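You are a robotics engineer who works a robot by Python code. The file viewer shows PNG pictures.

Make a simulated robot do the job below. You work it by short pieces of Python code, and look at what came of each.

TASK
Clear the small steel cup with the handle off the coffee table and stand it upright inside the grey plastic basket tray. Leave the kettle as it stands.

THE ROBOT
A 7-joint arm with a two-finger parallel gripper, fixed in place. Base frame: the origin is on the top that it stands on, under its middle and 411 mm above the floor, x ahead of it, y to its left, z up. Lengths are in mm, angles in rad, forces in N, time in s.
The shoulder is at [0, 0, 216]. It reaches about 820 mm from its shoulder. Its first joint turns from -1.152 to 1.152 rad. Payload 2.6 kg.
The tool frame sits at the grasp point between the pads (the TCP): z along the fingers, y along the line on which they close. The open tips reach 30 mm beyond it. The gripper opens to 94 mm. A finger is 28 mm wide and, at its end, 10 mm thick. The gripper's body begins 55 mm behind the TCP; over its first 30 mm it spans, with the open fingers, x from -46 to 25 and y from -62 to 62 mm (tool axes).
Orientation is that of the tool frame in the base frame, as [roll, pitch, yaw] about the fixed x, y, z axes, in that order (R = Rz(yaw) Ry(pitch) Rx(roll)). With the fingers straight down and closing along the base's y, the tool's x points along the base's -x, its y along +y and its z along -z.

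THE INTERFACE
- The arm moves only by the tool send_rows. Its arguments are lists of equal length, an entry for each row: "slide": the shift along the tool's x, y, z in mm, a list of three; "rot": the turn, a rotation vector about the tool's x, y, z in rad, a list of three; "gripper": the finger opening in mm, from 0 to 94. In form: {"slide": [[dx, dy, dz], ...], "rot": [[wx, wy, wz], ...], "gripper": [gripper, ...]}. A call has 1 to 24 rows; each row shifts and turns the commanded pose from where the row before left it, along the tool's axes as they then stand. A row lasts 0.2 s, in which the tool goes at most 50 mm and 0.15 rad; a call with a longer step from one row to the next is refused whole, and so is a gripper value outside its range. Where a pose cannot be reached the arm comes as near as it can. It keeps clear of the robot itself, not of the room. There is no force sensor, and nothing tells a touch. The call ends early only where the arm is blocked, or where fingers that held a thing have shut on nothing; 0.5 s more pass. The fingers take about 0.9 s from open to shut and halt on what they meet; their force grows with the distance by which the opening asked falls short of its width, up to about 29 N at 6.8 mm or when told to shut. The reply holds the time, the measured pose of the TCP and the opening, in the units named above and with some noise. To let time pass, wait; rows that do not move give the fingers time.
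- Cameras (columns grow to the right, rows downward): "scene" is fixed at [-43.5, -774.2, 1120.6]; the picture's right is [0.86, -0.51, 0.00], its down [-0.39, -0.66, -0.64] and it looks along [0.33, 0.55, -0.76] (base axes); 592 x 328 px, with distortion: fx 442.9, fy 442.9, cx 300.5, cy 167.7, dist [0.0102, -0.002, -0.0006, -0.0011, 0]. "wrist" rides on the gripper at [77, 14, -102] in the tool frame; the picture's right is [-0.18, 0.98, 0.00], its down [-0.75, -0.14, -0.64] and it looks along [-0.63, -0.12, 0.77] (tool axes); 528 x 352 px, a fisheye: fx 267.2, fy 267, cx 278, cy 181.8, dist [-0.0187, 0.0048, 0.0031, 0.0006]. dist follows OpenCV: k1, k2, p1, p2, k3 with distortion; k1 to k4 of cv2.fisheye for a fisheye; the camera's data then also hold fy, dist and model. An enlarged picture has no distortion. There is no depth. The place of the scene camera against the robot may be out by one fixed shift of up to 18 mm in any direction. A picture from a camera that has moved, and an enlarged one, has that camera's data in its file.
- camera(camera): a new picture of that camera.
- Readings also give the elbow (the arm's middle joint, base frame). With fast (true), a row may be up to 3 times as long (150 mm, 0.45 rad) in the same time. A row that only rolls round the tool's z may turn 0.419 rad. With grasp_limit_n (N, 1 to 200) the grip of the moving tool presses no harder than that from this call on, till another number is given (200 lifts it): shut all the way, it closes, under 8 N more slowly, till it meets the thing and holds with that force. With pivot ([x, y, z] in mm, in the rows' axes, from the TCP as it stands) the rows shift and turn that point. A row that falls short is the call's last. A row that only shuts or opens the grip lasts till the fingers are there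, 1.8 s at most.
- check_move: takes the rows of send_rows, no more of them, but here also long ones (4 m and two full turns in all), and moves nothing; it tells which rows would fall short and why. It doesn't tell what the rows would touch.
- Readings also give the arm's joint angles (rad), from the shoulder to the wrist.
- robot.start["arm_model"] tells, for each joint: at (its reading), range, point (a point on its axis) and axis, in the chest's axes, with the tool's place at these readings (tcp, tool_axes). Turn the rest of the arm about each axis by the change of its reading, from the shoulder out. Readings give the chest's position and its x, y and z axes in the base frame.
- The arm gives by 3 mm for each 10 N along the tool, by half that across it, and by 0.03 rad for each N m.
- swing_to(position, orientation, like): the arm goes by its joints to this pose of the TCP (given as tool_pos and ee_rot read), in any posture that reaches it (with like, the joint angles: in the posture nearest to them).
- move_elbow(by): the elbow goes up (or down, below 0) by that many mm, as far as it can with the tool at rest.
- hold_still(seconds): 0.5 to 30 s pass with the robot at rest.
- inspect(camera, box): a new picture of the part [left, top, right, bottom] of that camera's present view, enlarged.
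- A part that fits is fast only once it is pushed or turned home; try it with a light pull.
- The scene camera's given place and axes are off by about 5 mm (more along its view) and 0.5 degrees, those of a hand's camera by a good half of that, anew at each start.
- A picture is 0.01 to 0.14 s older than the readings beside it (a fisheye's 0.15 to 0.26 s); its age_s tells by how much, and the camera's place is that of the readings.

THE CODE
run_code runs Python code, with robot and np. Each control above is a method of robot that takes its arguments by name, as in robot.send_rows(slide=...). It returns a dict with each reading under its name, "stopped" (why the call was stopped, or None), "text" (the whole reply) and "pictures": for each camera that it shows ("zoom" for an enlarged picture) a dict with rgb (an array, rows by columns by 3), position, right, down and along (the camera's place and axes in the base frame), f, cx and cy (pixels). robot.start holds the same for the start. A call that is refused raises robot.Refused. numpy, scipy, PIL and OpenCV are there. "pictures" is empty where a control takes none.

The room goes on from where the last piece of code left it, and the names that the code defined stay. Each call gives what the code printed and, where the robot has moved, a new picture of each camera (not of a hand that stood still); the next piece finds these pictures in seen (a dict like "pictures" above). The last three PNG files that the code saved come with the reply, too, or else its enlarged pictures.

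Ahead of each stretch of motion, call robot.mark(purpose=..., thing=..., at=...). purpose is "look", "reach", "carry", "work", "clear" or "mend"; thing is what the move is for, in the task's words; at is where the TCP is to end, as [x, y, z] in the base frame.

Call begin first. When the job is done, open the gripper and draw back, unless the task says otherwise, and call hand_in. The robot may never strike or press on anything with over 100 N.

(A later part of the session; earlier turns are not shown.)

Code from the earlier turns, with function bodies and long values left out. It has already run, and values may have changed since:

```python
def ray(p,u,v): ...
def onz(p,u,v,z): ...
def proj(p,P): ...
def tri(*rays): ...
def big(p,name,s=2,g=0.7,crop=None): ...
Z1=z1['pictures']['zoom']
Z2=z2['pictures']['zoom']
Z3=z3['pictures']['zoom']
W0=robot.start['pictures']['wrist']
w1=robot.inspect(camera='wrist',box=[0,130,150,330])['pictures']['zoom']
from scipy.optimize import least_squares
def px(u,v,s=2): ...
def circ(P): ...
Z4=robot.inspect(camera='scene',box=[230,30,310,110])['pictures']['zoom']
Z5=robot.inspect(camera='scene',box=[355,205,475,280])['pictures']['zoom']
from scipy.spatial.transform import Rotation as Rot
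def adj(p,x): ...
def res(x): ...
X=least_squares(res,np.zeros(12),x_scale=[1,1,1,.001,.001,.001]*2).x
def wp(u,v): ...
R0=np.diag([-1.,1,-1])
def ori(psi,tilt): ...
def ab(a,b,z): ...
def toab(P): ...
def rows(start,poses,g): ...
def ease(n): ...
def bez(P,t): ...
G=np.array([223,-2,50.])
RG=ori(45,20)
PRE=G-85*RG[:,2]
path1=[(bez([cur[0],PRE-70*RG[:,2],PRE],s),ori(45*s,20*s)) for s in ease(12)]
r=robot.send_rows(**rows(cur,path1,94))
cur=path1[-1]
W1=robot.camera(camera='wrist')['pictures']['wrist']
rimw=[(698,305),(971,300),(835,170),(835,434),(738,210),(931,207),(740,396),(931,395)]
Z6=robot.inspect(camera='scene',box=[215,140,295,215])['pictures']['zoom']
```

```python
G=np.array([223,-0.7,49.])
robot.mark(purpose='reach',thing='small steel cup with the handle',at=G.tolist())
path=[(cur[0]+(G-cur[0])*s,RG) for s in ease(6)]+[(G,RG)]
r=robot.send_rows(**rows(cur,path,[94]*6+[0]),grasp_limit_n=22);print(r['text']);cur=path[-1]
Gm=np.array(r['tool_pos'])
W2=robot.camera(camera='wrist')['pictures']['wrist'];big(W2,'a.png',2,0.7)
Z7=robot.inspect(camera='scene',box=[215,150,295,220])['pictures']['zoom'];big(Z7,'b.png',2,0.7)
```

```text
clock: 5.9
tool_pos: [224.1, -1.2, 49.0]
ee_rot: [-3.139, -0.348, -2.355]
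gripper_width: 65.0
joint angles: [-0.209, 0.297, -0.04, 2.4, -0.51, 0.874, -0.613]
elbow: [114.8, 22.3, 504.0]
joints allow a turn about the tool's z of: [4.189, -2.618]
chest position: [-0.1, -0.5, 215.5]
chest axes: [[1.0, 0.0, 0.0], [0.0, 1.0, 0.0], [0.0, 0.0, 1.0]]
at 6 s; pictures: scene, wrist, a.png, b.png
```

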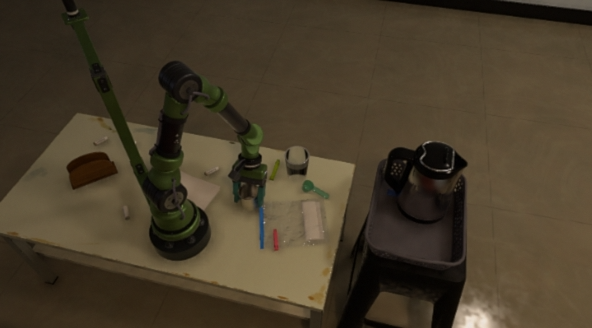

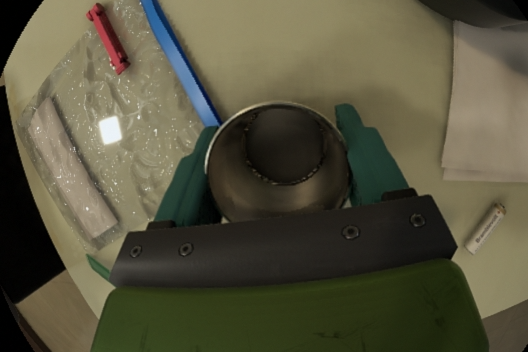

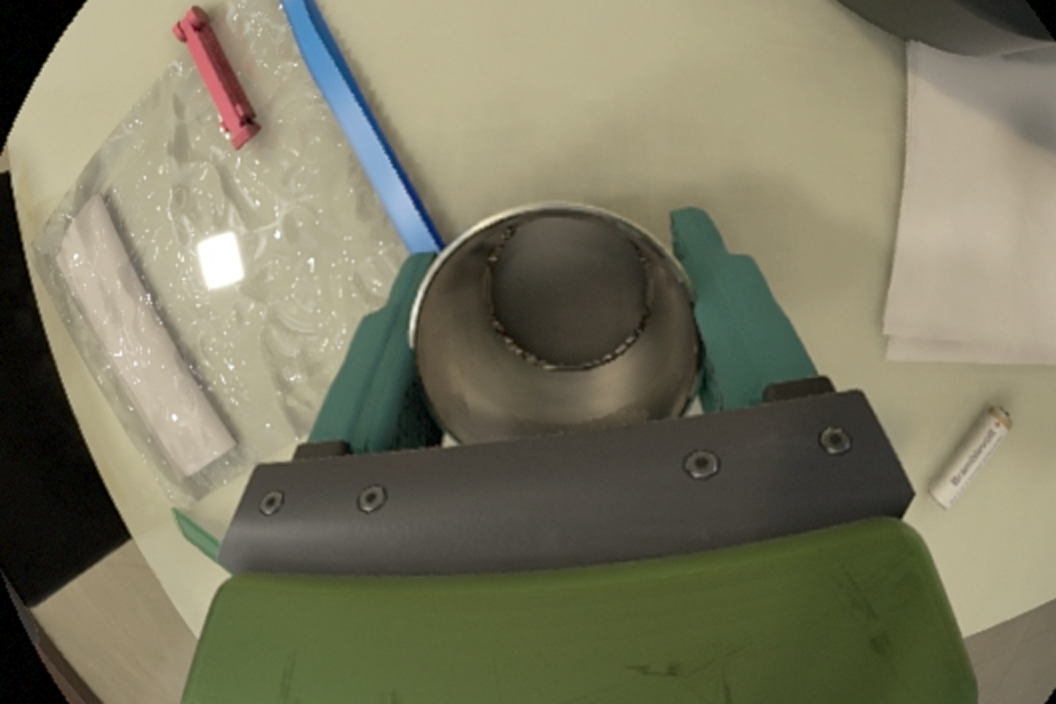

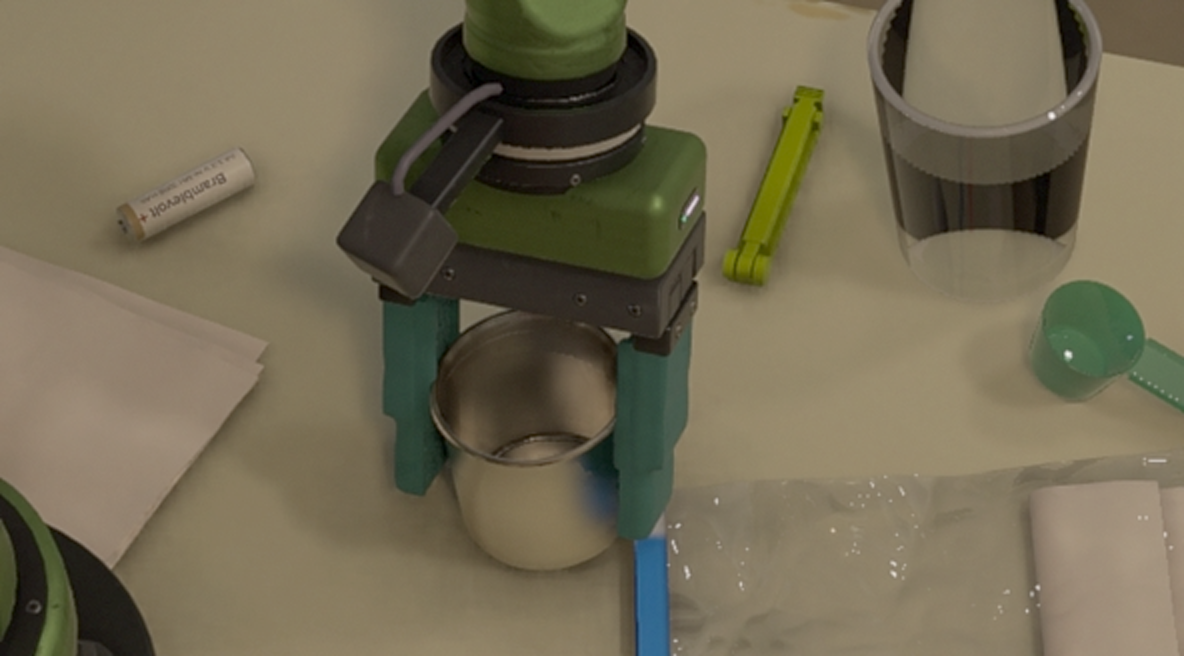

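```python
c=robot.camera(camera='wrist');print(c['text'],c.get('gripper_width'))
H=ab(97,612,208);PSI=118
ss=ease(20)
path2=[(bez([G,G+[0,0,150],ab(100,380,250),H],s),ori(45+(PSI-45)*s**1.4,20)) for s in ss]
print(np.array([toab(p) for p,_ in path2]).round())
rw=rows(cur,path2,0);print(np.linalg.norm(rw['slide'],axis=1).max(),np.linalg.norm(rw['rot'],axis=1).max())
print(robot.check_move(**rows(cur,path2+[(ab(97,612,108),ori(PSI,20))],0))['text'])
```

```text
taken None
[[157. 158.  52.]
 [157. 159.  61.]
 [157. 161.  75.]
 [155. 165.  93.]
 [153. 174. 112.]
 [150. 187. 132.]
 [146. 206. 152.]
 [141. 231. 171.]
 [135. 262. 187.]
 [128. 298. 200.]
 [122. 338. 211.]
 [115. 380. 218.]
 [110. 423. 221.]
 [105. 465. 222.]
 [102. 505. 221.]
 [100. 540. 218.]
 [ 98. 570. 215.]
 [ 97. 593. 211.]
 [ 97. 607. 209.]
 [ 97. 612. 208.]]
43.54511329938999 0.10757929851179841
every row is in reach
at 6 s; pictures: scene, wrist
```

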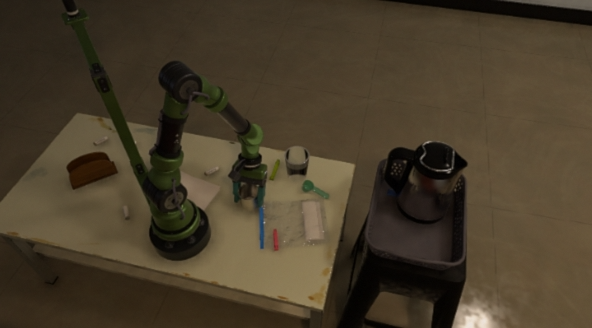

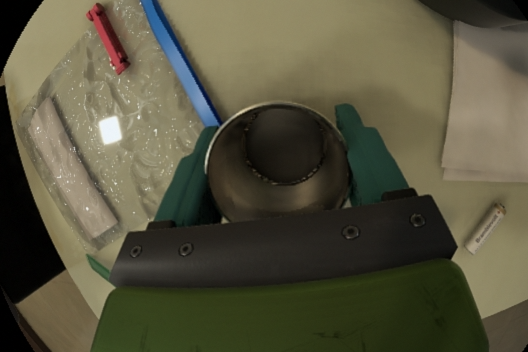

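```python
robot.mark(purpose='carry',thing='small steel cup with the handle',at=ab(97,612,114).tolist())
r=robot.send_rows(**rows(cur,path2,0));print(r['text']);cur=path2[-1]
W3=robot.camera(camera='wrist')['pictures']['wrist'];big(W3,'a.png',3,0.6)
Z8=robot.inspect(camera='scene',box=[350,165,480,280])['pictures']['zoom'];big(Z8,'b.png',3,0.55)
```

```text
clock: 10.4
tool_pos: [503.0, -364.0, 208.5]
ee_rot: [3.141, -0.35, -1.084]
gripper_width: 65.0
joint angles: [0.529, 0.838, -0.103, 0.848, -0.48, 1.358, -3.002]
elbow: [215.0, -127.9, 407.2]
joints allow a turn about the tool's z of: [6.283, 0.0]
chest position: [-0.1, -0.5, 215.5]
chest axes: [[1.0, 0.0, 0.0], [0.0, 1.0, 0.0], [0.0, 0.0, 1.0]]
at 10 s; pictures: scene, wrist, a.png, b.png
```

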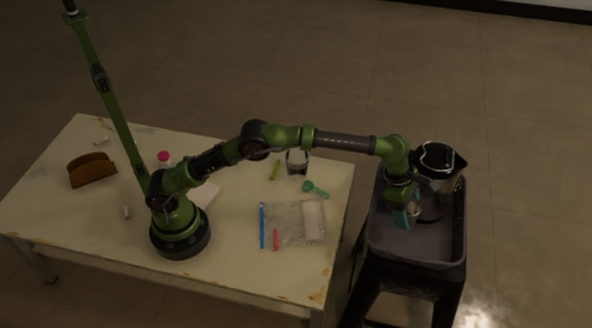

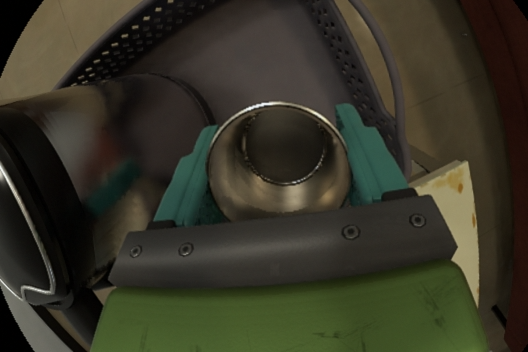

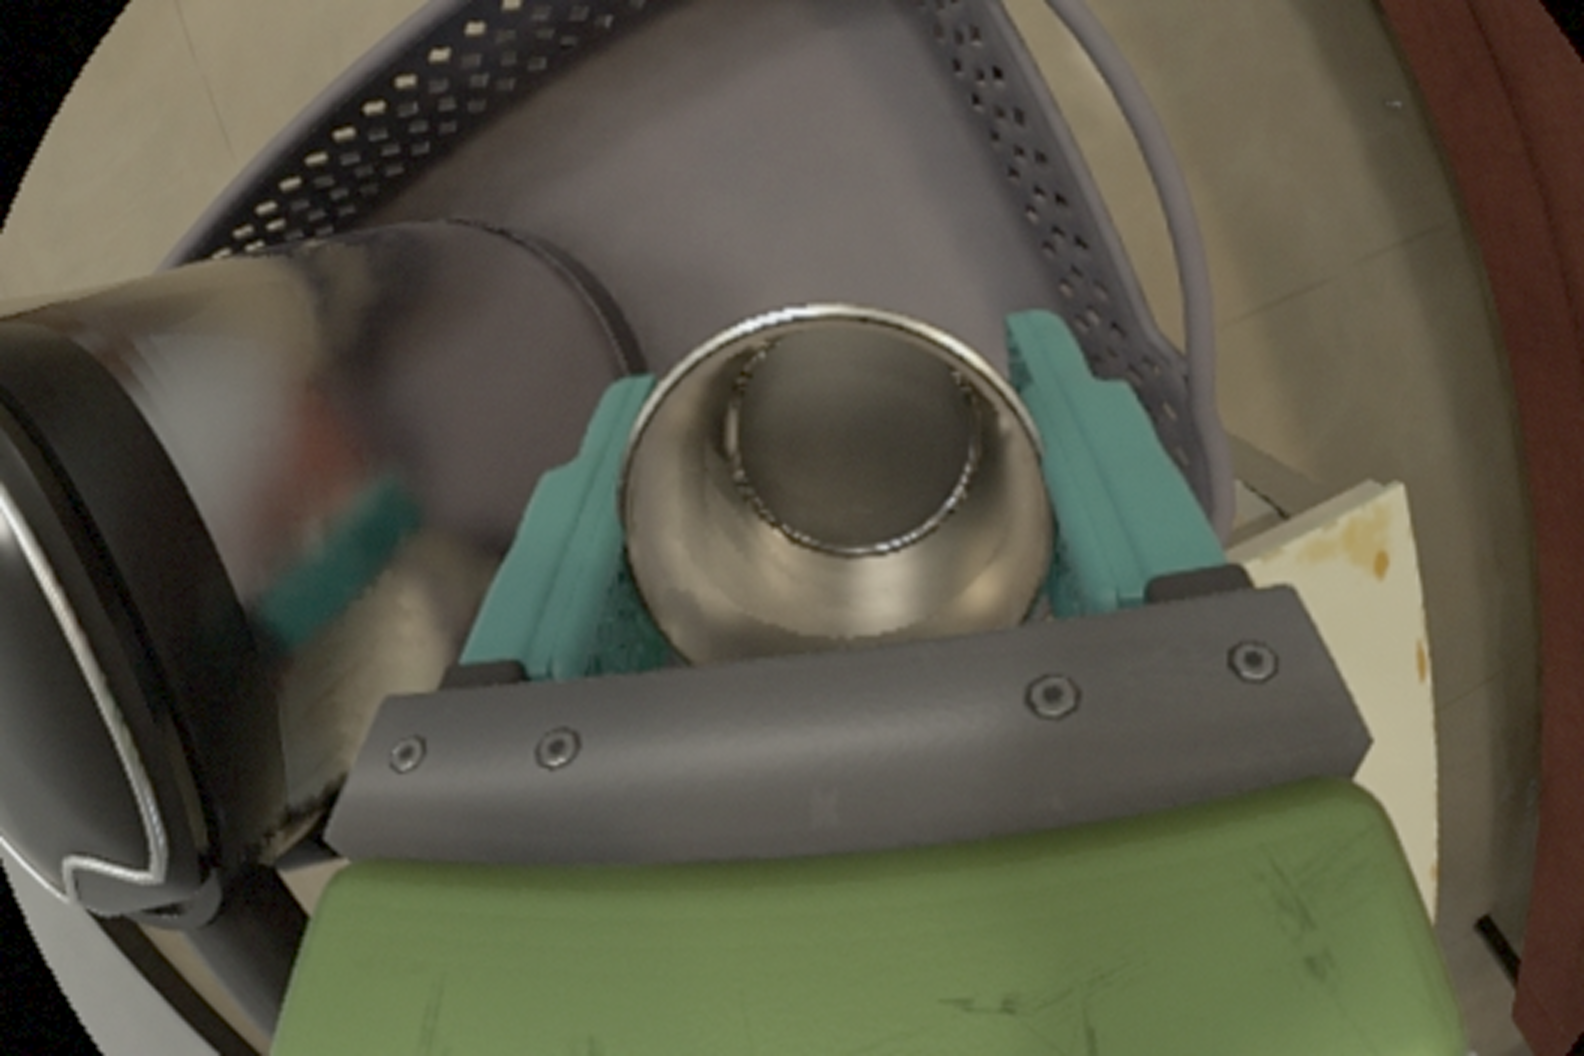

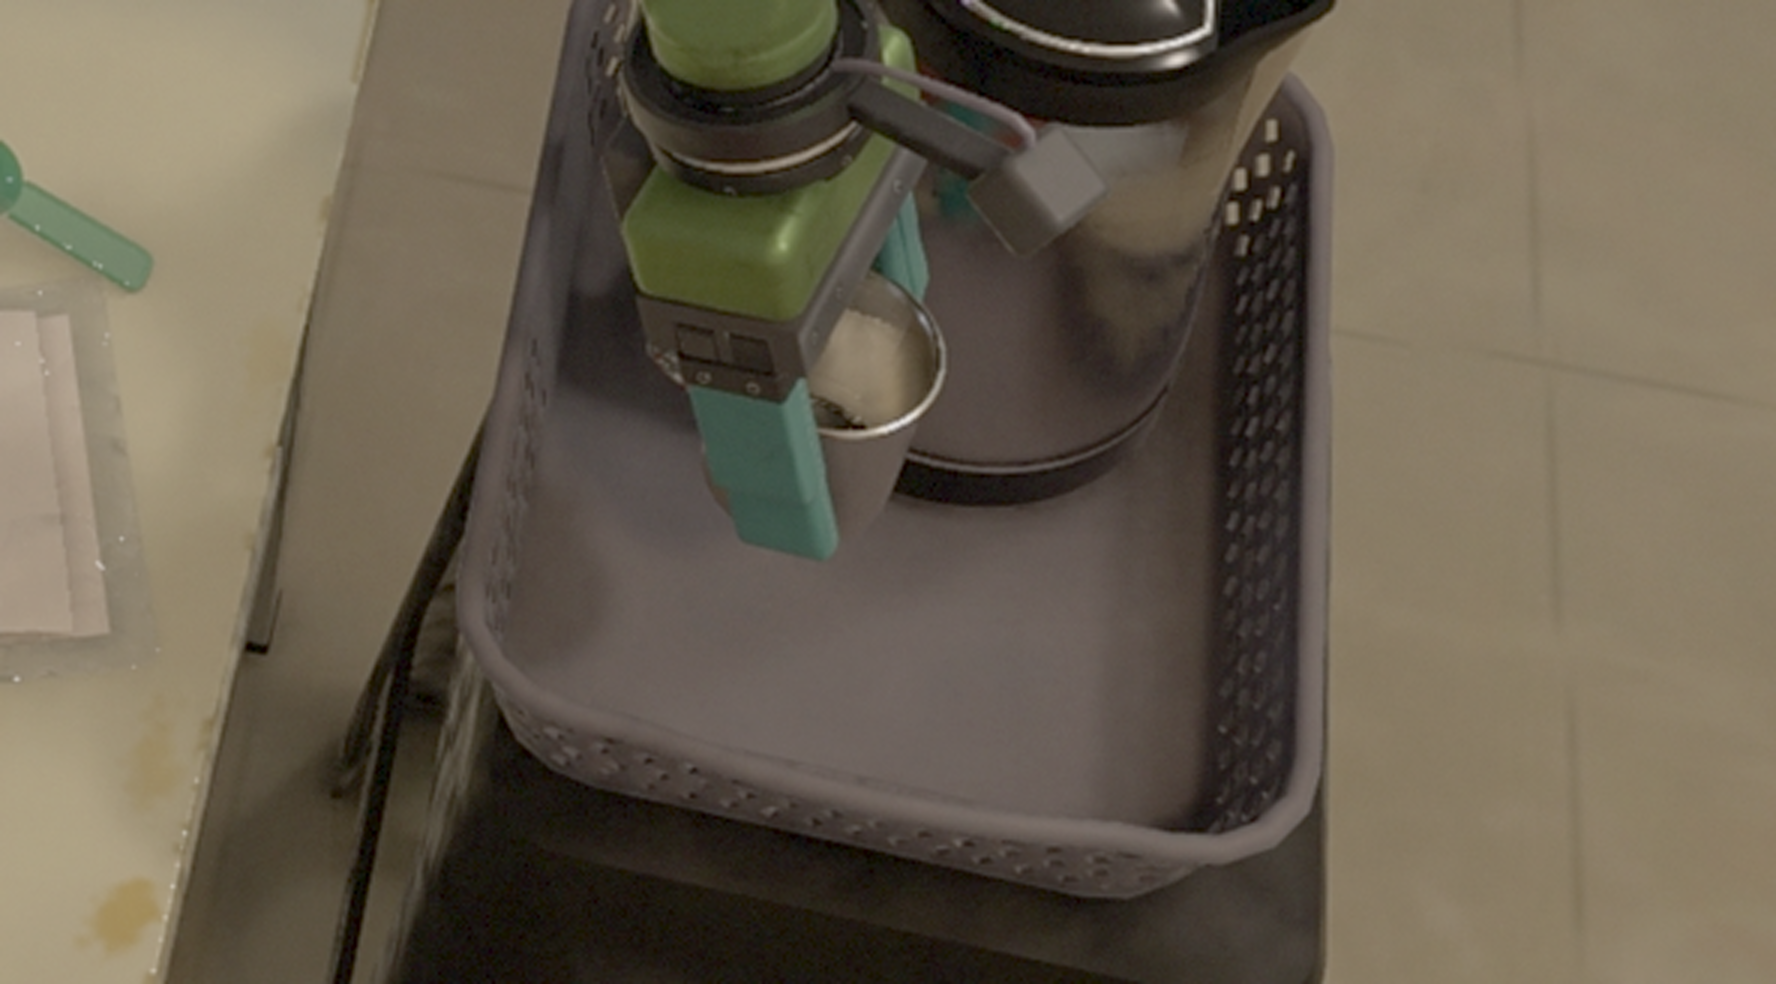

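```python
w4=robot.inspect(camera='wrist',box=[130,55,230,135])['pictures']['zoom'];print({a:b for a,b in w4.items() if a!='rgb'});big(w4,'a.png',2,0.5)
Z9=robot.inspect(camera='scene',box=[388,190,460,232])['pictures']['zoom'];big(Z9,'b.png',2,0.5)
w5=robot.inspect(camera='wrist',box=[60,0,230,100])['pictures']['zoom'];big(w5,'c.png',2,0.5)
```

```text
{'position': array([ 507.4, -404.7,  329.5]), 'right': array([-0.949, -0.308, -0.064]), 'down': array([-0.311,  0.886,  0.344]), 'along': array([-0.049,  0.346, -0.937]), 'f': 1049.3, 'cx': 720.8, 'cy': 666.9, 'age_s': 0.206}
at 10 s; pictures: a.png, b.png, c.png
```

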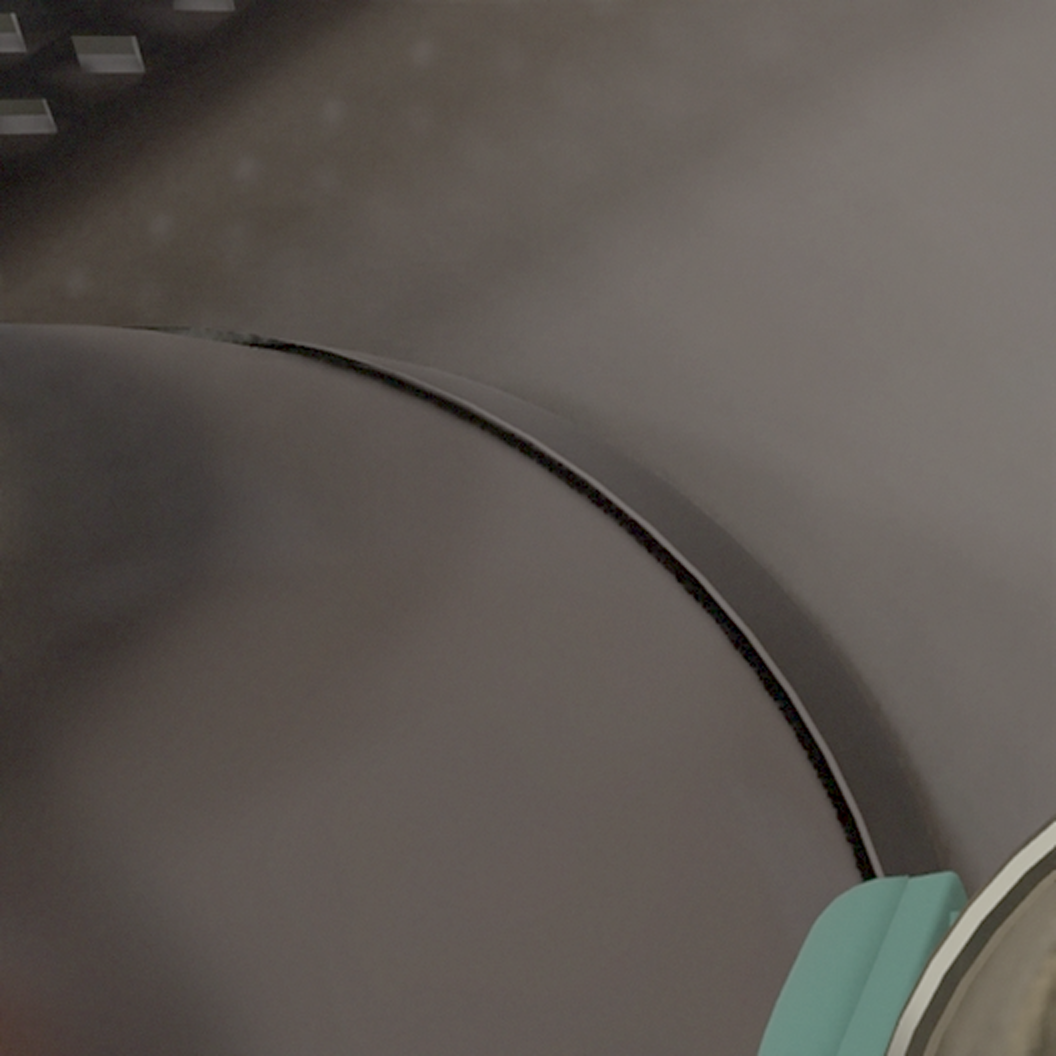

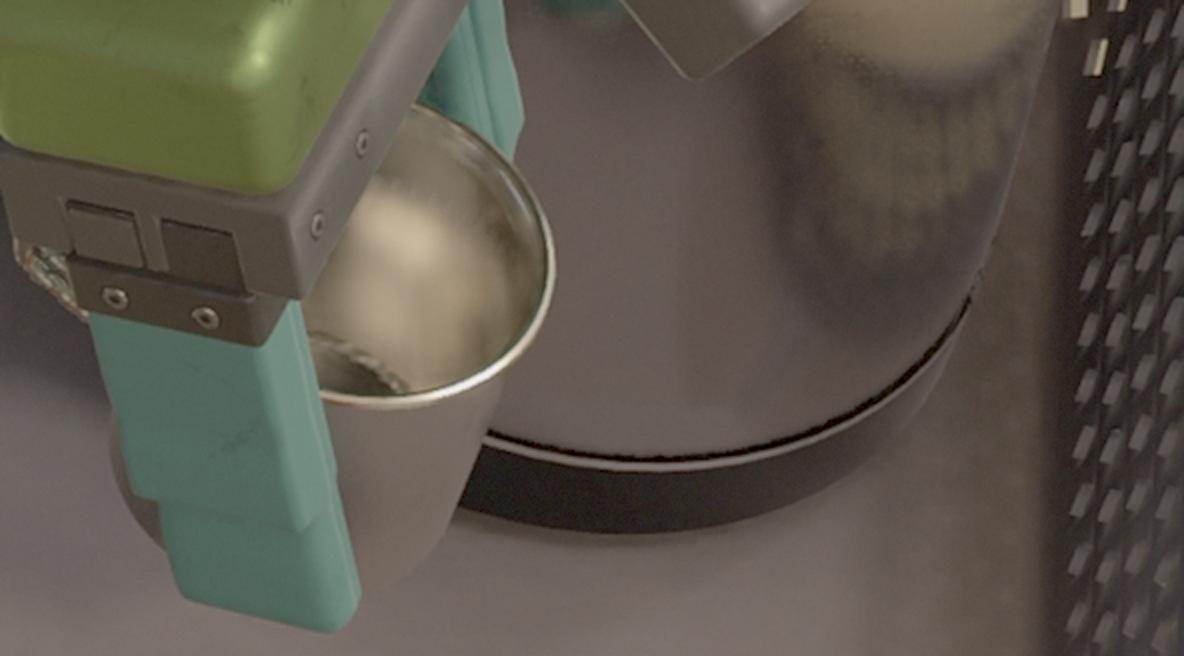

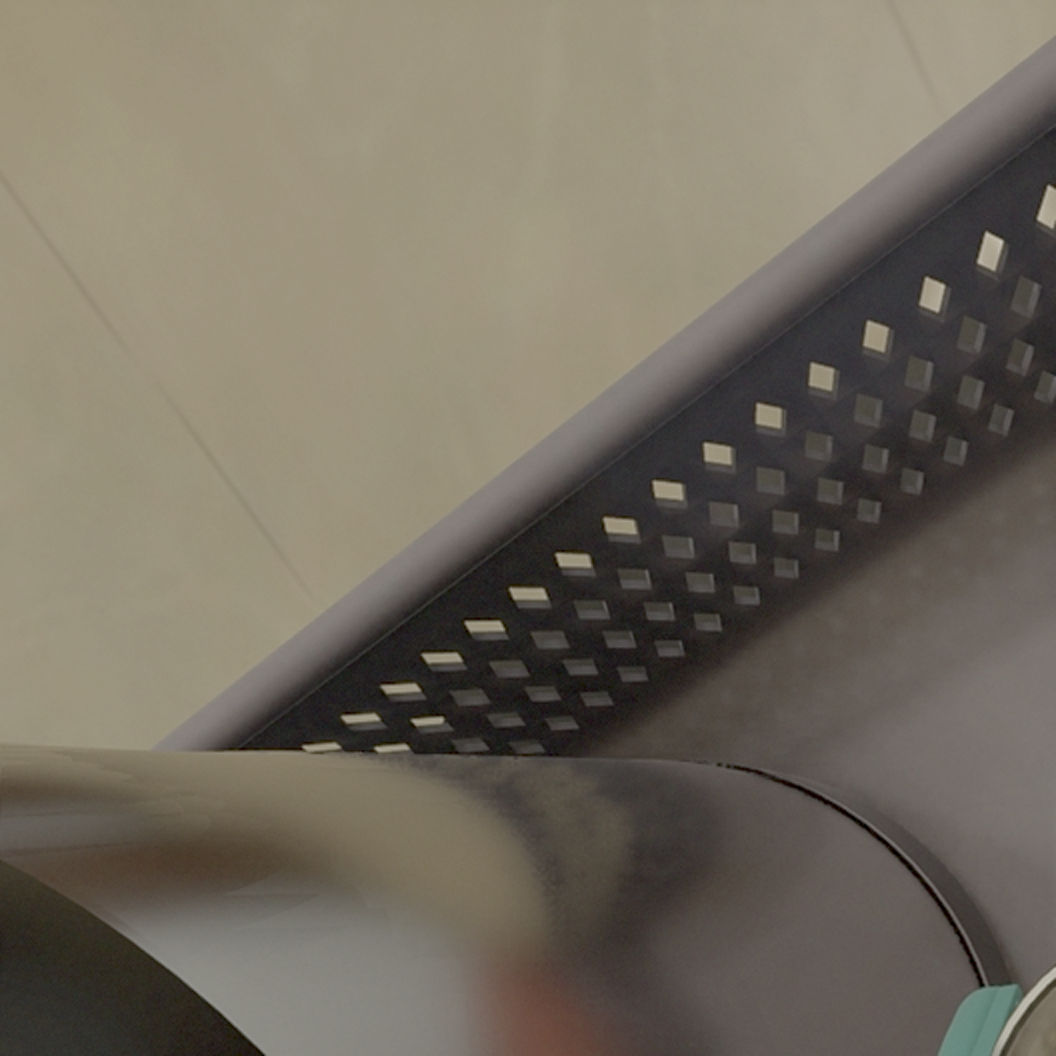

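```python
Z10=robot.inspect(camera='scene',box=[290,245,360,315])['pictures']['zoom'];big(Z10,'a.png',2,0.7)
w6=robot.inspect(camera='wrist',box=[420,145,500,240])['pictures']['zoom'];big(w6,'b.png',2,0.8)
big(W0,'c.png',8,0.8,[0,30,120,130])
```

```text
at 10 s; pictures: a.png, b.png, c.png
```

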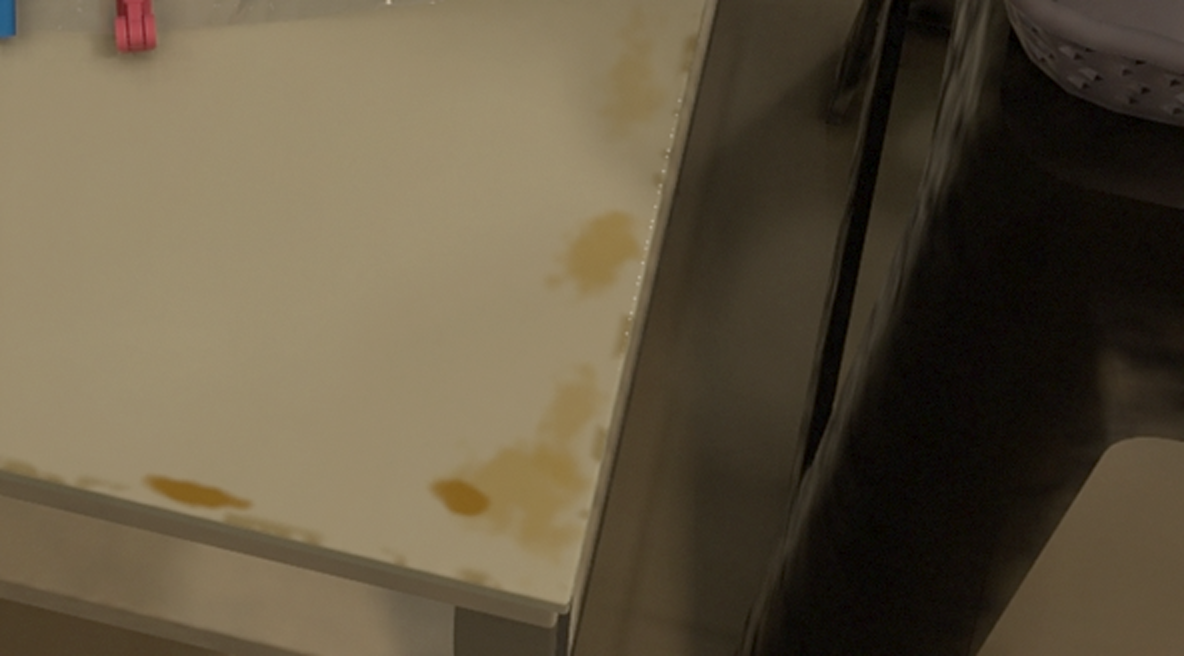

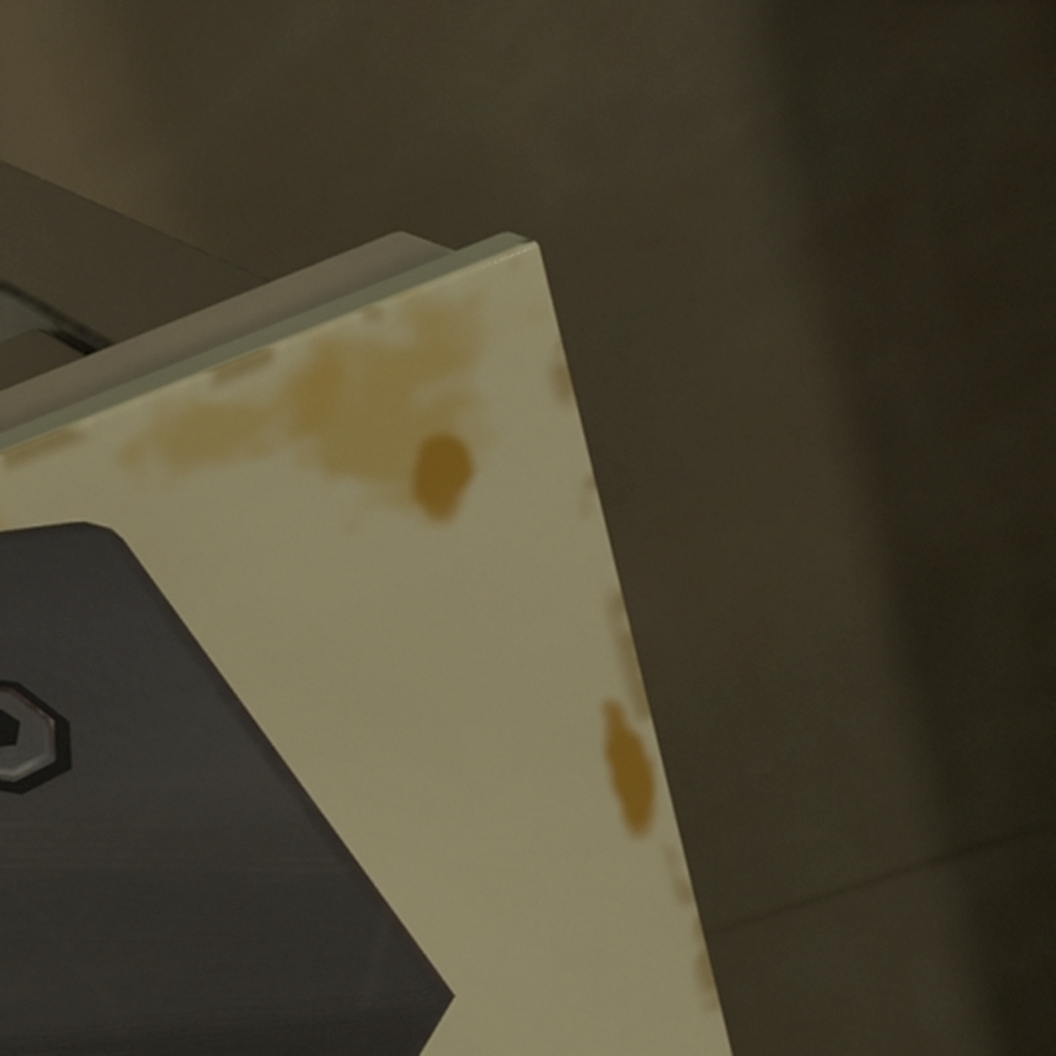

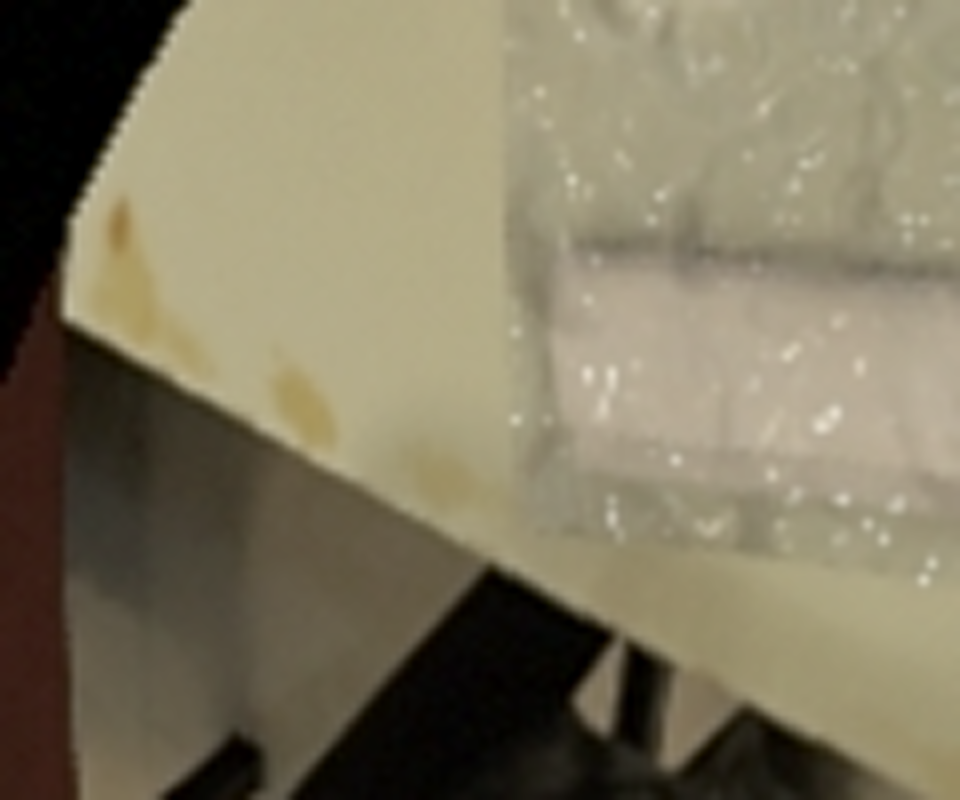

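```python
poses=[(np.array([397.6,155.0,289.5]),R0),(np.array([242.3,18.8,129.8]),Rot.from_euler('xyz',[-3.142,-0.345,-2.359]).as_matrix()),
(np.array([224.1,-1.2,49.0]),Rot.from_euler('xyz',[-3.139,-0.348,-2.355]).as_matrix()),(np.array([503.0,-364.0,208.5]),Rot.from_euler('xyz',[3.141,-0.35,-1.084]).as_matrix())]
for (p,R),w in zip(poses,(W0,W1,W2,W3)): print(R.T@(w['position']-p),R.T@w['along'],R.T@w['right'])
mp=np.mean([R.T@(w['position']-p) for (p,R),w in zip(poses,(W0,W1,W2,W3))],0)
mR=Rot.from_matrix([R.T@np.c_[w['right'],w['down'],w['along']] for (p,R),w in zip(poses,(W0,W1,W2,W3))]).mean().as_matrix()
def c8(u,v): a=px(u,v,8);return a[0],a[1]+30
# observations: (picture, pose index or None, pixel, sigma px)
pts={
'stainA':(0,.3,[(Z10,None,px(461,497),1),(w6,3,px(442,476),1.5),(W0,0,c8(119,228),.6)]),
'stainB':(0,.3,[(Z10,None,px(195,493),1.5),(w6,3,px(630,773),2)]),
'corner':(-.5,.5,[(Z10,None,px(567,603),1.5),(w6,3,px(538,244),1.5),(W0,0,c8(62,318),.5)]),
'stainC':(0,.3,[(Z10,None,px(601,252),2),(W0,0,c8(304,404),.7),(W1,1,px(158,97,3),1)]),
'redfar':(8,3,[(Z3,None,px(566,501),1),(W0,0,px(347,54,4),.6),(W1,1,px(496,140,3),1),(W2,2,px(248,139),1.5)]),
'rednear':(8,3,[(Z3,None,px(573,603),1.5),(W0,0,px(233,63,4),1),(W1,1,px(418,7,3),1.5),(W2,2,px(186,16),2)]),
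'green':(9,3,[(Z1,None,px(770,203),3),(W0,0,px(787,80,4),1),(W1,1,px(797,632,3),1.5)]),
'tissue2':(3,2,[(Z3,None,px(790,362),1),(W0,0,px(520,387,4),.8),(W1,1,px(372,557,3),1),(W2,2,px(190,477),1.5)]),
'tissue1':(3,2,[(Z3,None,px(701,365),1),(W0,0,px(520,265,4),.8),(W1,1,px(451,496,3),1),(W2,2,px(235,445),1.5)]),
'paper':(1,2,[(Z1,None,px(215,292),1.5),(W1,1,px(1205,370,3),1.2),(W2,2,px(887,360),1.2)]),
'paper2':(3,3,[(Z1,None,px(210,318),1.5),(W1,1,px(1196,341,3),1.2),(W2,2,px(883,333),1.2)]),
'lidA':(286,20,[(Z2,None,px(697,150),2),(w1,0,px(362,443),1.5)]),
'lidB':(286,20,[(Z2,None,px(702,92),2),(w1,0,px(436,452),1.5)]),
}
scr=[(W3,3,True,k,px(*q,3),.7) for k,q in zip((-2,-1,1,2),[(407,753),(557,748),(1052,696),(1252,661)])]
scr+=[(Z4,0,False,k,px(*q),1) for k,q in zip((2,1,-1,-2),[(474,263),(497,290),(556,355),(579,383)])]
scr+=[(Z6,1,False,k,px(*q),.7) for k,q in zip((1,-1,-2),[(458,119),(584,143),(639,153)])]
scr+=[(Z7,2,False,k,px(*q),.7) for k,q in zip((1,-1,-2),[(449,273),(580,299),(635,310)])]
scr+=[(Z9,3,False,k,px(*q),.7) for k,q in zip((2,1),[(318,225),(362,143)])]
top=[(w4,3,px(*q)) for q in [(879,872),(829,757),(748,636),(650,530),(531,441),(410,380)]]+[(Z9,None,px(*q)) for q in [(490,443),(570,461),(650,467),(750,458),(850,424),(925,368)]]+[(Z5,None,px(*q)) for q in [(470,15),(520,68),(600,114),(700,130)]]
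bot=[(w4,3,px(*q)) for q in [(942,850),(888,724),(820,628),(750,548),(680,490),(550,412)]]+[(Z9,None,px(*q)) for q in [(465,508),(550,528),(630,534),(730,523),(820,489)]]+[(Z5,None,px(*q)) for q in [(460,65),(520,120),(600,155),(690,168)]]
names=list(pts)
def unpack(x):
    P=[(p+x[12+6*i:15+6*i],Rot.from_rotvec(x[15+6*i:18+6*i]/1000).as_matrix()@R) for i,(p,R) in enumerate(poses)]
    Rm=Rot.from_rotvec(x[9:12]/1000).as_matrix()@mR
    def cam(pic,i):
        if i is None: return adj(pic,np.r_[x[:3],x[3:6]/1000])
        q=dict(pic);p,R=P[i];q['position']=p+R@(mp+x[6:9]);q['right'],q['down'],q['along']=(R@Rm).T;return q
    return P,cam
def res(x):
    P,cam=unpack(x)
    r=list(x[:3]/10)+list(x[3:6]/7)+list(x[6:9]/3)+list(x[9:12]/5)
    for i in range(4): r+=list(x[12+6*i:15+6*i]/.7)+list(x[15+6*i:18+6*i]/2)
    sx,y1,y2,sz=x[36:40];r.append((sx-22)/4)
    for pic,i,isw,k,q,s in scr:
        p,R=P[i];Q=p+R@np.array([sx,np.sign(k)*(y1 if abs(k)==1 else y2),sz])
        r+=list((proj(cam(pic,i if isw else None),Q)[0]-q)/s)
    cx,cy,rt,zt,rb,zb=x[40:46];r.append((rt-rb)/1.5)
    for L,rr,zz,s in((top,rt,zt,.4),(bot,rb,zb,.7)):
        for pic,i,q in L: r.append((np.linalg.norm(onz(cam(pic,i),*q,zz)[:2]-[cx,cy])-rr)/s)
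    for j,n in enumerate(names):
        Q=x[46+3*j:49+3*j];z,sz_,ob=pts[n];r.append((Q[2]-z)/sz_)
        for pic,i,q,s in ob: r+=list((proj(cam(pic,i),Q)[0]-q)/s)
    return np.array(r)
x0=np.r_[np.zeros(36),22,25,48,-62,639,-299,73,80,73,65,np.concatenate([onz(adj(pts[n][2][0][0],X),*pts[n][2][0][2],pts[n][0]) for n in names])]
sol=least_squares(res,x0,loss='soft_l1');x=sol.x
sd=np.sqrt(np.diag(np.linalg.inv(sol.jac.T@sol.jac)))
print(x[:12],x[12:36],x[36:40],x[40:46],sd[40:46],np.sqrt(np.mean(res(x)**2)),np.abs(res(x)).max(),sep='\n')
P_,cam=unpack(x)
print('kettle ab',toab([x[40],x[41],x[45]]))
w3=cam(W3,3)
print('near floor edge',[toab(onz(w3,*px(*q,3),x[45]+3)) for q in [(905,30),(1025,260)]],'rim',toab(onz(w3,*px(1205,480,3),132)))
for z in (55,60,65,70): print(z,'left bottom',toab(onz(cam(w1,0),*wp(390,100),z)),toab(onz(cam(w1,0),*wp(940,303),z)),'near',toab(onz(cam(Z5,None),*px(550,510),z)))
```

```text
[  78.2   14.2 -101.7] [-0.631 -0.12   0.766] [-0.185  0.983  0.001]
[  77.661   14.993 -100.767] [-0.633 -0.119  0.765] [-0.185  0.983 -0.   ]
[ 77.327  14.851 -99.001] [-0.629 -0.119  0.768] [-0.185  0.983  0.001]
[  77.215   15.21  -100.615] [-0.63  -0.119  0.767] [-0.183  0.983  0.002]
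[-8.326 -4.186  3.702  5.827  2.58   0.995 -2.675 -1.306 -3.231  0.92
  0.831 -0.814]
[-0.01  -0.062 -0.15   0.433  0.246 -0.155  0.557  0.142  0.326  0.448
 -0.176 -0.269 -0.407 -0.198 -0.167 -0.432 -0.38   0.326 -0.042  0.134
  0.093 -0.429 -0.119  0.124]
[ 23.539  21.523  39.252 -63.872]
[ 635.971 -304.541   75.25    94.435   75.825   73.381]
[1.48  1.407 1.003 2.036 1.152 2.265]
0.4973249659316789
2.0372032786961625
kettle ab [234.356 665.043  73.381]
near floor edge [array([ 34.745, 709.616,  76.381]), array([ 35.039, 625.576,  76.381])] rim [ 21.04  556.201 132.   ]
55 left bottom [ 39.822 558.902  55.   ] [272.736 553.35   55.   ] near [ 38.417 652.592  55.   ]
60 left bottom [ 44.368 552.25   60.   ] [273.838 546.781  60.   ] near [ 35.492 651.943  60.   ]
65 left bottom [ 48.914 545.599  65.   ] [274.94  540.211  65.   ] near [ 32.567 651.294  65.   ]
70 left bottom [ 53.46  538.947  70.   ] [276.042 533.642  70.   ] near [ 29.643 650.644  70.   ]
at 10 s; pictures: none, as the robot has not moved
```

```python
robot.mark(purpose='carry',thing='small steel cup with the handle',at=ab(96,612,120).tolist())
L=ab(96,612,128)
path=[(cur[0]+(L-cur[0])*s,ori(118-3*s,20)) for s in ease(7)]
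r=robot.send_rows(**rows(cur,path,0));print(r['text'],L);cur=path[-1]
P4=(np.array(r['tool_pos']),Rot.from_euler('xyz',r['ee_rot']).as_matrix())
W4=robot.camera(camera='wrist')['pictures']['wrist'];big(W4,'a.png',3,0.55)
Z11=robot.inspect(camera='scene',box=[365,205,445,262])['pictures']['zoom'];big(Z11,'b.png',2,0.55)
w7=robot.inspect(camera='wrist',box=[90,50,210,170])['pictures']['zoom'];big(w7,'c.png',2,0.5)
```

```text
clock: 12.2
tool_pos: [501.8, -365.0, 127.5]
ee_rot: [-3.141, -0.349, -1.132]
gripper_width: 65.0
joint angles: [0.522, 0.892, -0.098, 1.012, -0.431, 1.107, -2.82]
elbow: [220.4, -131.4, 391.2]
joints allow a turn about the tool's z of: [6.283, -0.349]
chest position: [-0.1, -0.5, 215.5]
chest axes: [[1.0, 0.0, 0.0], [0.0, 1.0, 0.0], [0.0, 0.0, 1.0]] [ 500.632 -364.867  128.   ]
at 12 s; pictures: scene, wrist, a.png, b.png, c.png
```

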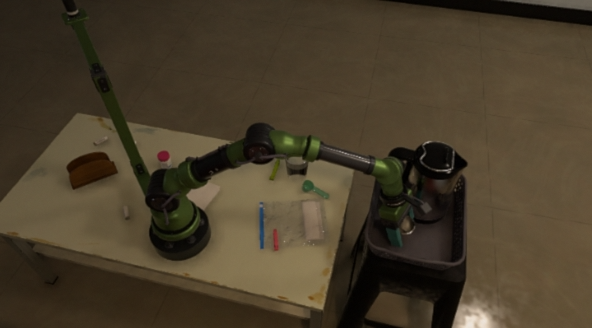

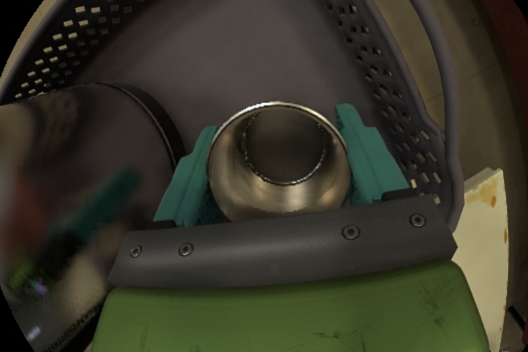

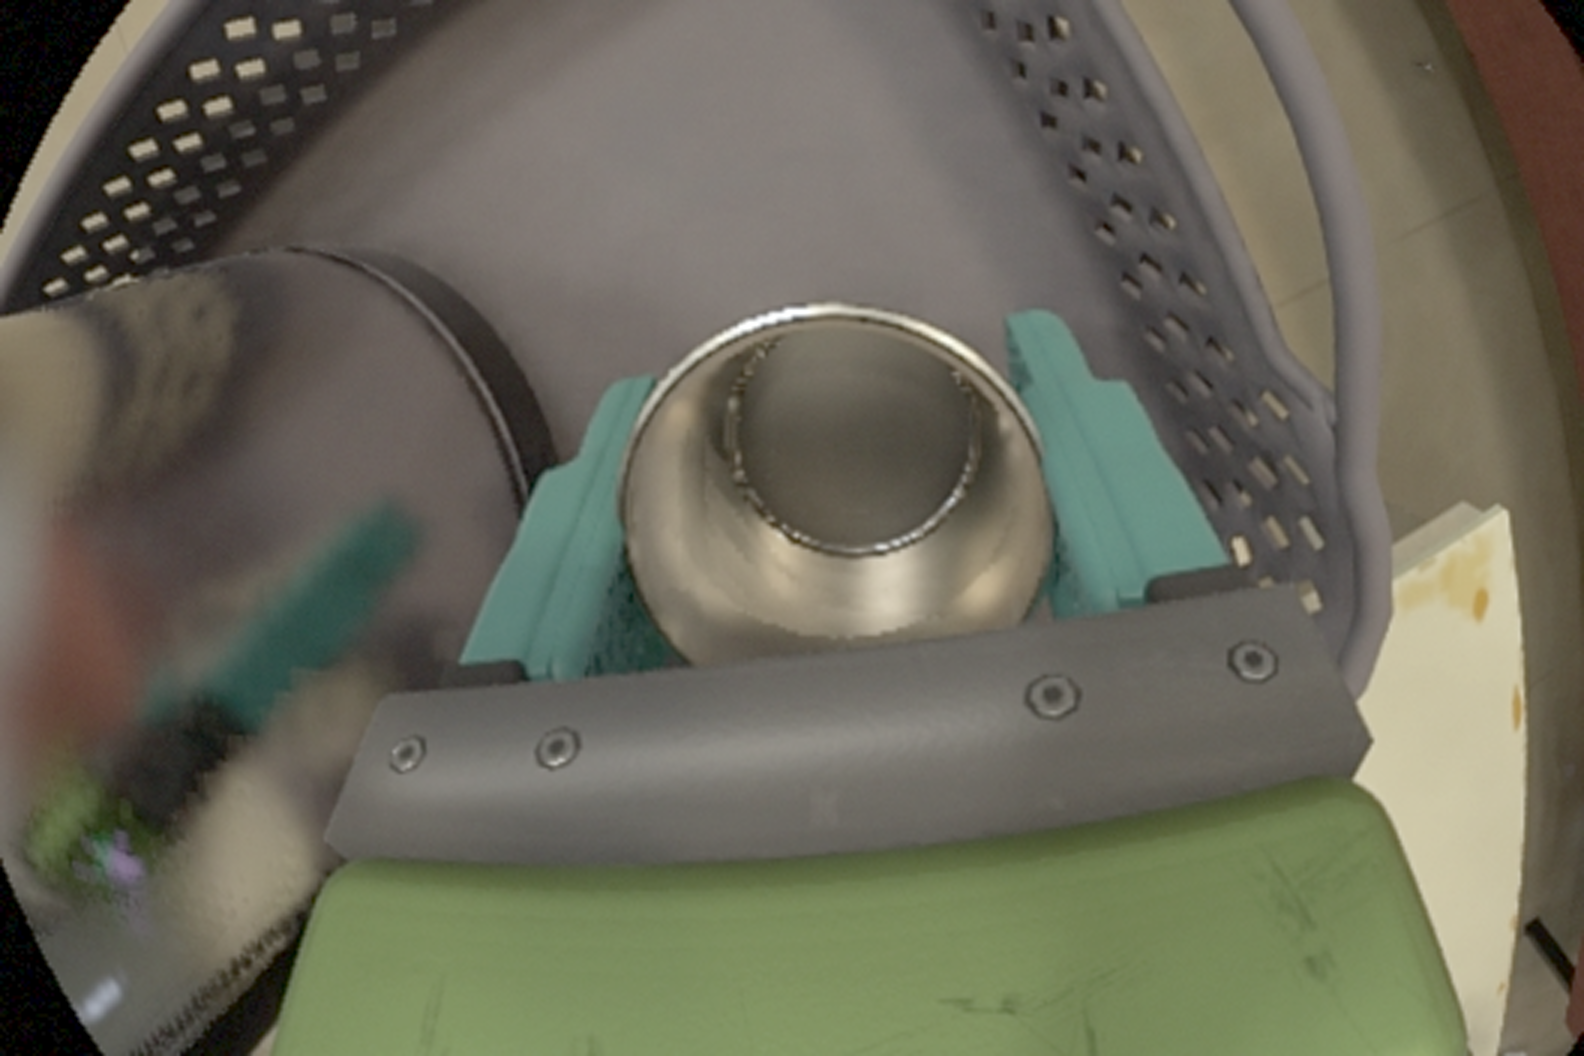

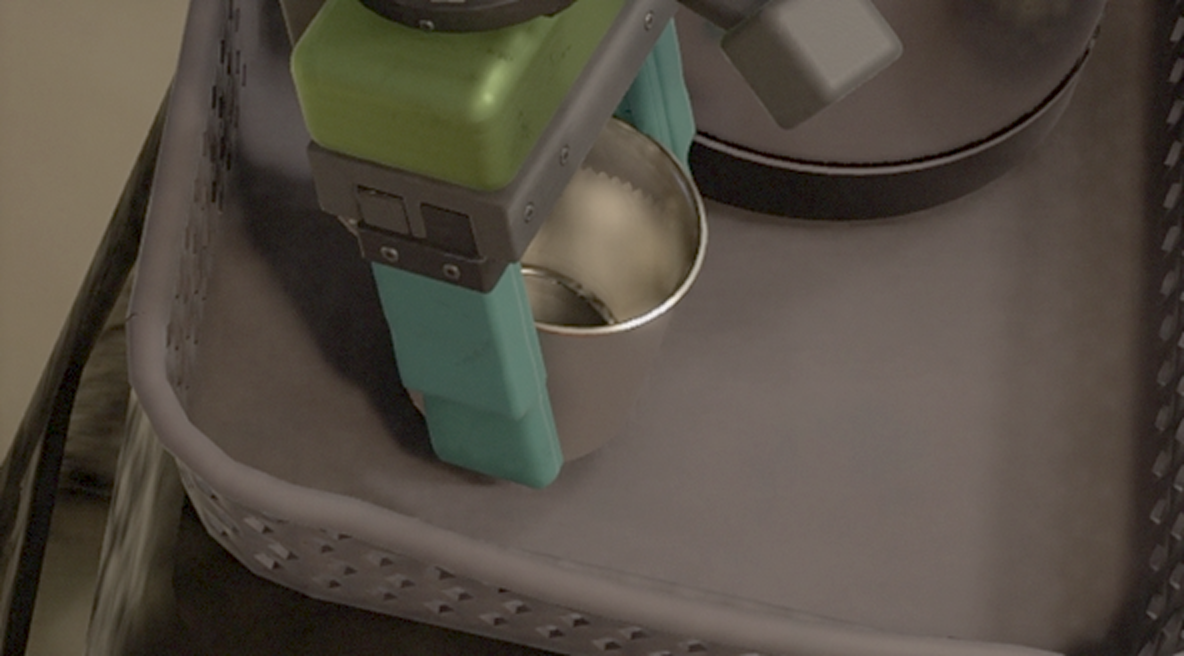

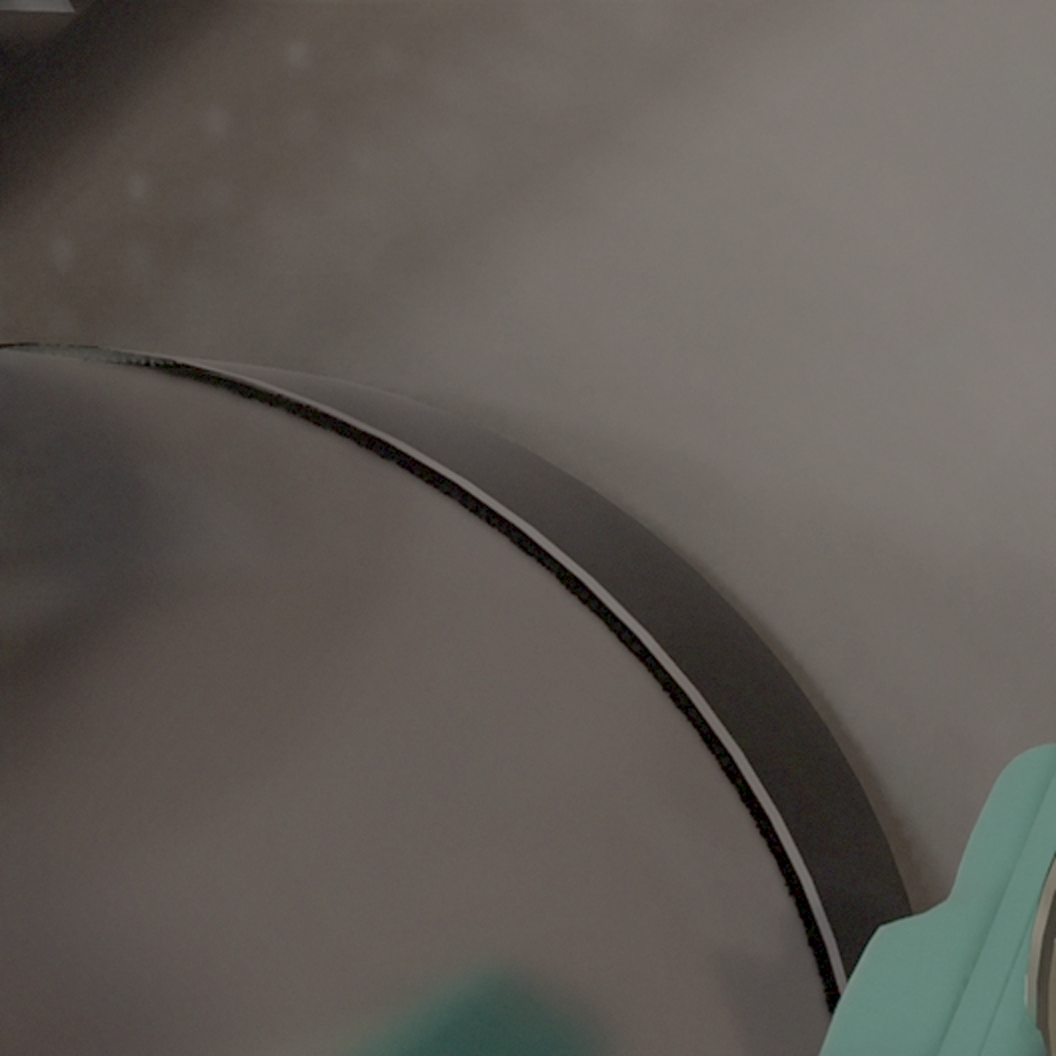

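```python
Rm=Rot.from_rotvec(x[9:12]/1000).as_matrix()@mR
def wc(pic,P):
    q=dict(pic);p,R=P;q['position']=p+R@(mp+x[6:9]);q['right'],q['down'],q['along']=(R@Rm).T;return q
sp=[((425,50),(297,52)),((332,108),(215,122)),((246,167),(137,186)),((160,224),(63,250))]
for a,b in sp: print(tri(ray(cam(w4,3),*px(*a)),ray(wc(w7,P4),*px(*b))))
def r2(y):
    P=(P4[0]+y[:3],Rot.from_rotvec(y[3:6]/1000).as_matrix()@P4[1]);r=list(y[:3]/.7)+list(y[3:6]/2)
    for n,q in (('stainA',(1480,604)),('stainB',(1517,709)),('corner',(1506,508))):
        j=names.index(n);r+=list((proj(wc(W4,P),x[46+3*j:49+3*j])[0]-px(*q,3))/.5)
    for k,q in ((2,(529,211)),(1,(565,154)),(-1,(649,20))):
        r+=list((proj(cam(Z11,None),P[0]+P[1]@np.array([x[36],np.sign(k)*x[36+abs(k)],x[39]]))[0]-px(*q))/.7)
    for a,b in sp: r+=list((onz(cam(w4,3),*px(*a),y[6])-onz(wc(w7,P),*px(*b),y[6]))[:2]/.5)
    for q in [(910,905),(858,780),(770,650),(660,535),(540,455),(380,390)]:
        r.append((np.linalg.norm(onz(wc(w7,P),*px(*q),y[7])[:2]-circ([onz(cam(w4,3),*b[2],y[7]) for b in bot[:6]])[0])-circ([onz(cam(w4,3),*b[2],y[7]) for b in bot[:6]])[1])/.6)
    return r
s2=least_squares(r2,[0]*6+[72,72]);print(s2.x,np.abs(s2.fun).max())
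```

```text
(array([ 649.623, -412.127,   67.671]), [np.float64(0.1215677005250412), np.float64(0.12156770052502298)])
(array([ 659.929, -403.034,   66.46 ]), [np.float64(0.017728600161373825), np.float64(0.017728600161446548)])
(array([ 668.73 , -394.074,   66.891]), [np.float64(0.14360342399142387), np.float64(0.14360342399127904)])
(array([ 678.58 , -384.961,   65.998]), [np.float64(0.1626386166048849), np.float64(0.16263861660478235)])
[-0.946  0.716  1.073 -0.779  2.215 -1.713 64.953 74.151] 1.5327527615728123
at 12 s; pictures: none, as the robot has not moved
```

```python
L=ab(96,612,117)
robot.mark(purpose='carry',thing='small steel cup with the handle',at=L.tolist())
path=[(cur[0]+(L-cur[0])*s,cur[1]) for s in ease(4)]
r=robot.send_rows(**rows(cur,path,0));print(r['text'],L);cur=path[-1]
W5=robot.camera(camera='wrist')['pictures']['wrist'];big(W5,'a.png',3,0.55)
Z12=robot.inspect(camera='scene',box=[365,205,445,262])['pictures']['zoom'];big(Z12,'b.png',2,0.55)
```

```text
clock: 13.3
tool_pos: [501.2, -364.6, 119.1]
ee_rot: [-3.14, -0.351, -1.132]
gripper_width: 65.0
joint angles: [0.522, 0.897, -0.096, 1.031, -0.426, 1.075, -2.806]
elbow: [224.5, -129.4, 390.5]
joints allow a turn about the tool's z of: [6.283, -0.349]
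chest position: [-0.1, -0.5, 215.5]
chest axes: [[1.0, 0.0, 0.0], [0.0, 1.0, 0.0], [0.0, 0.0, 1.0]] [ 500.632 -364.867  117.   ]
at 13 s; pictures: scene, wrist, a.png, b.png
```

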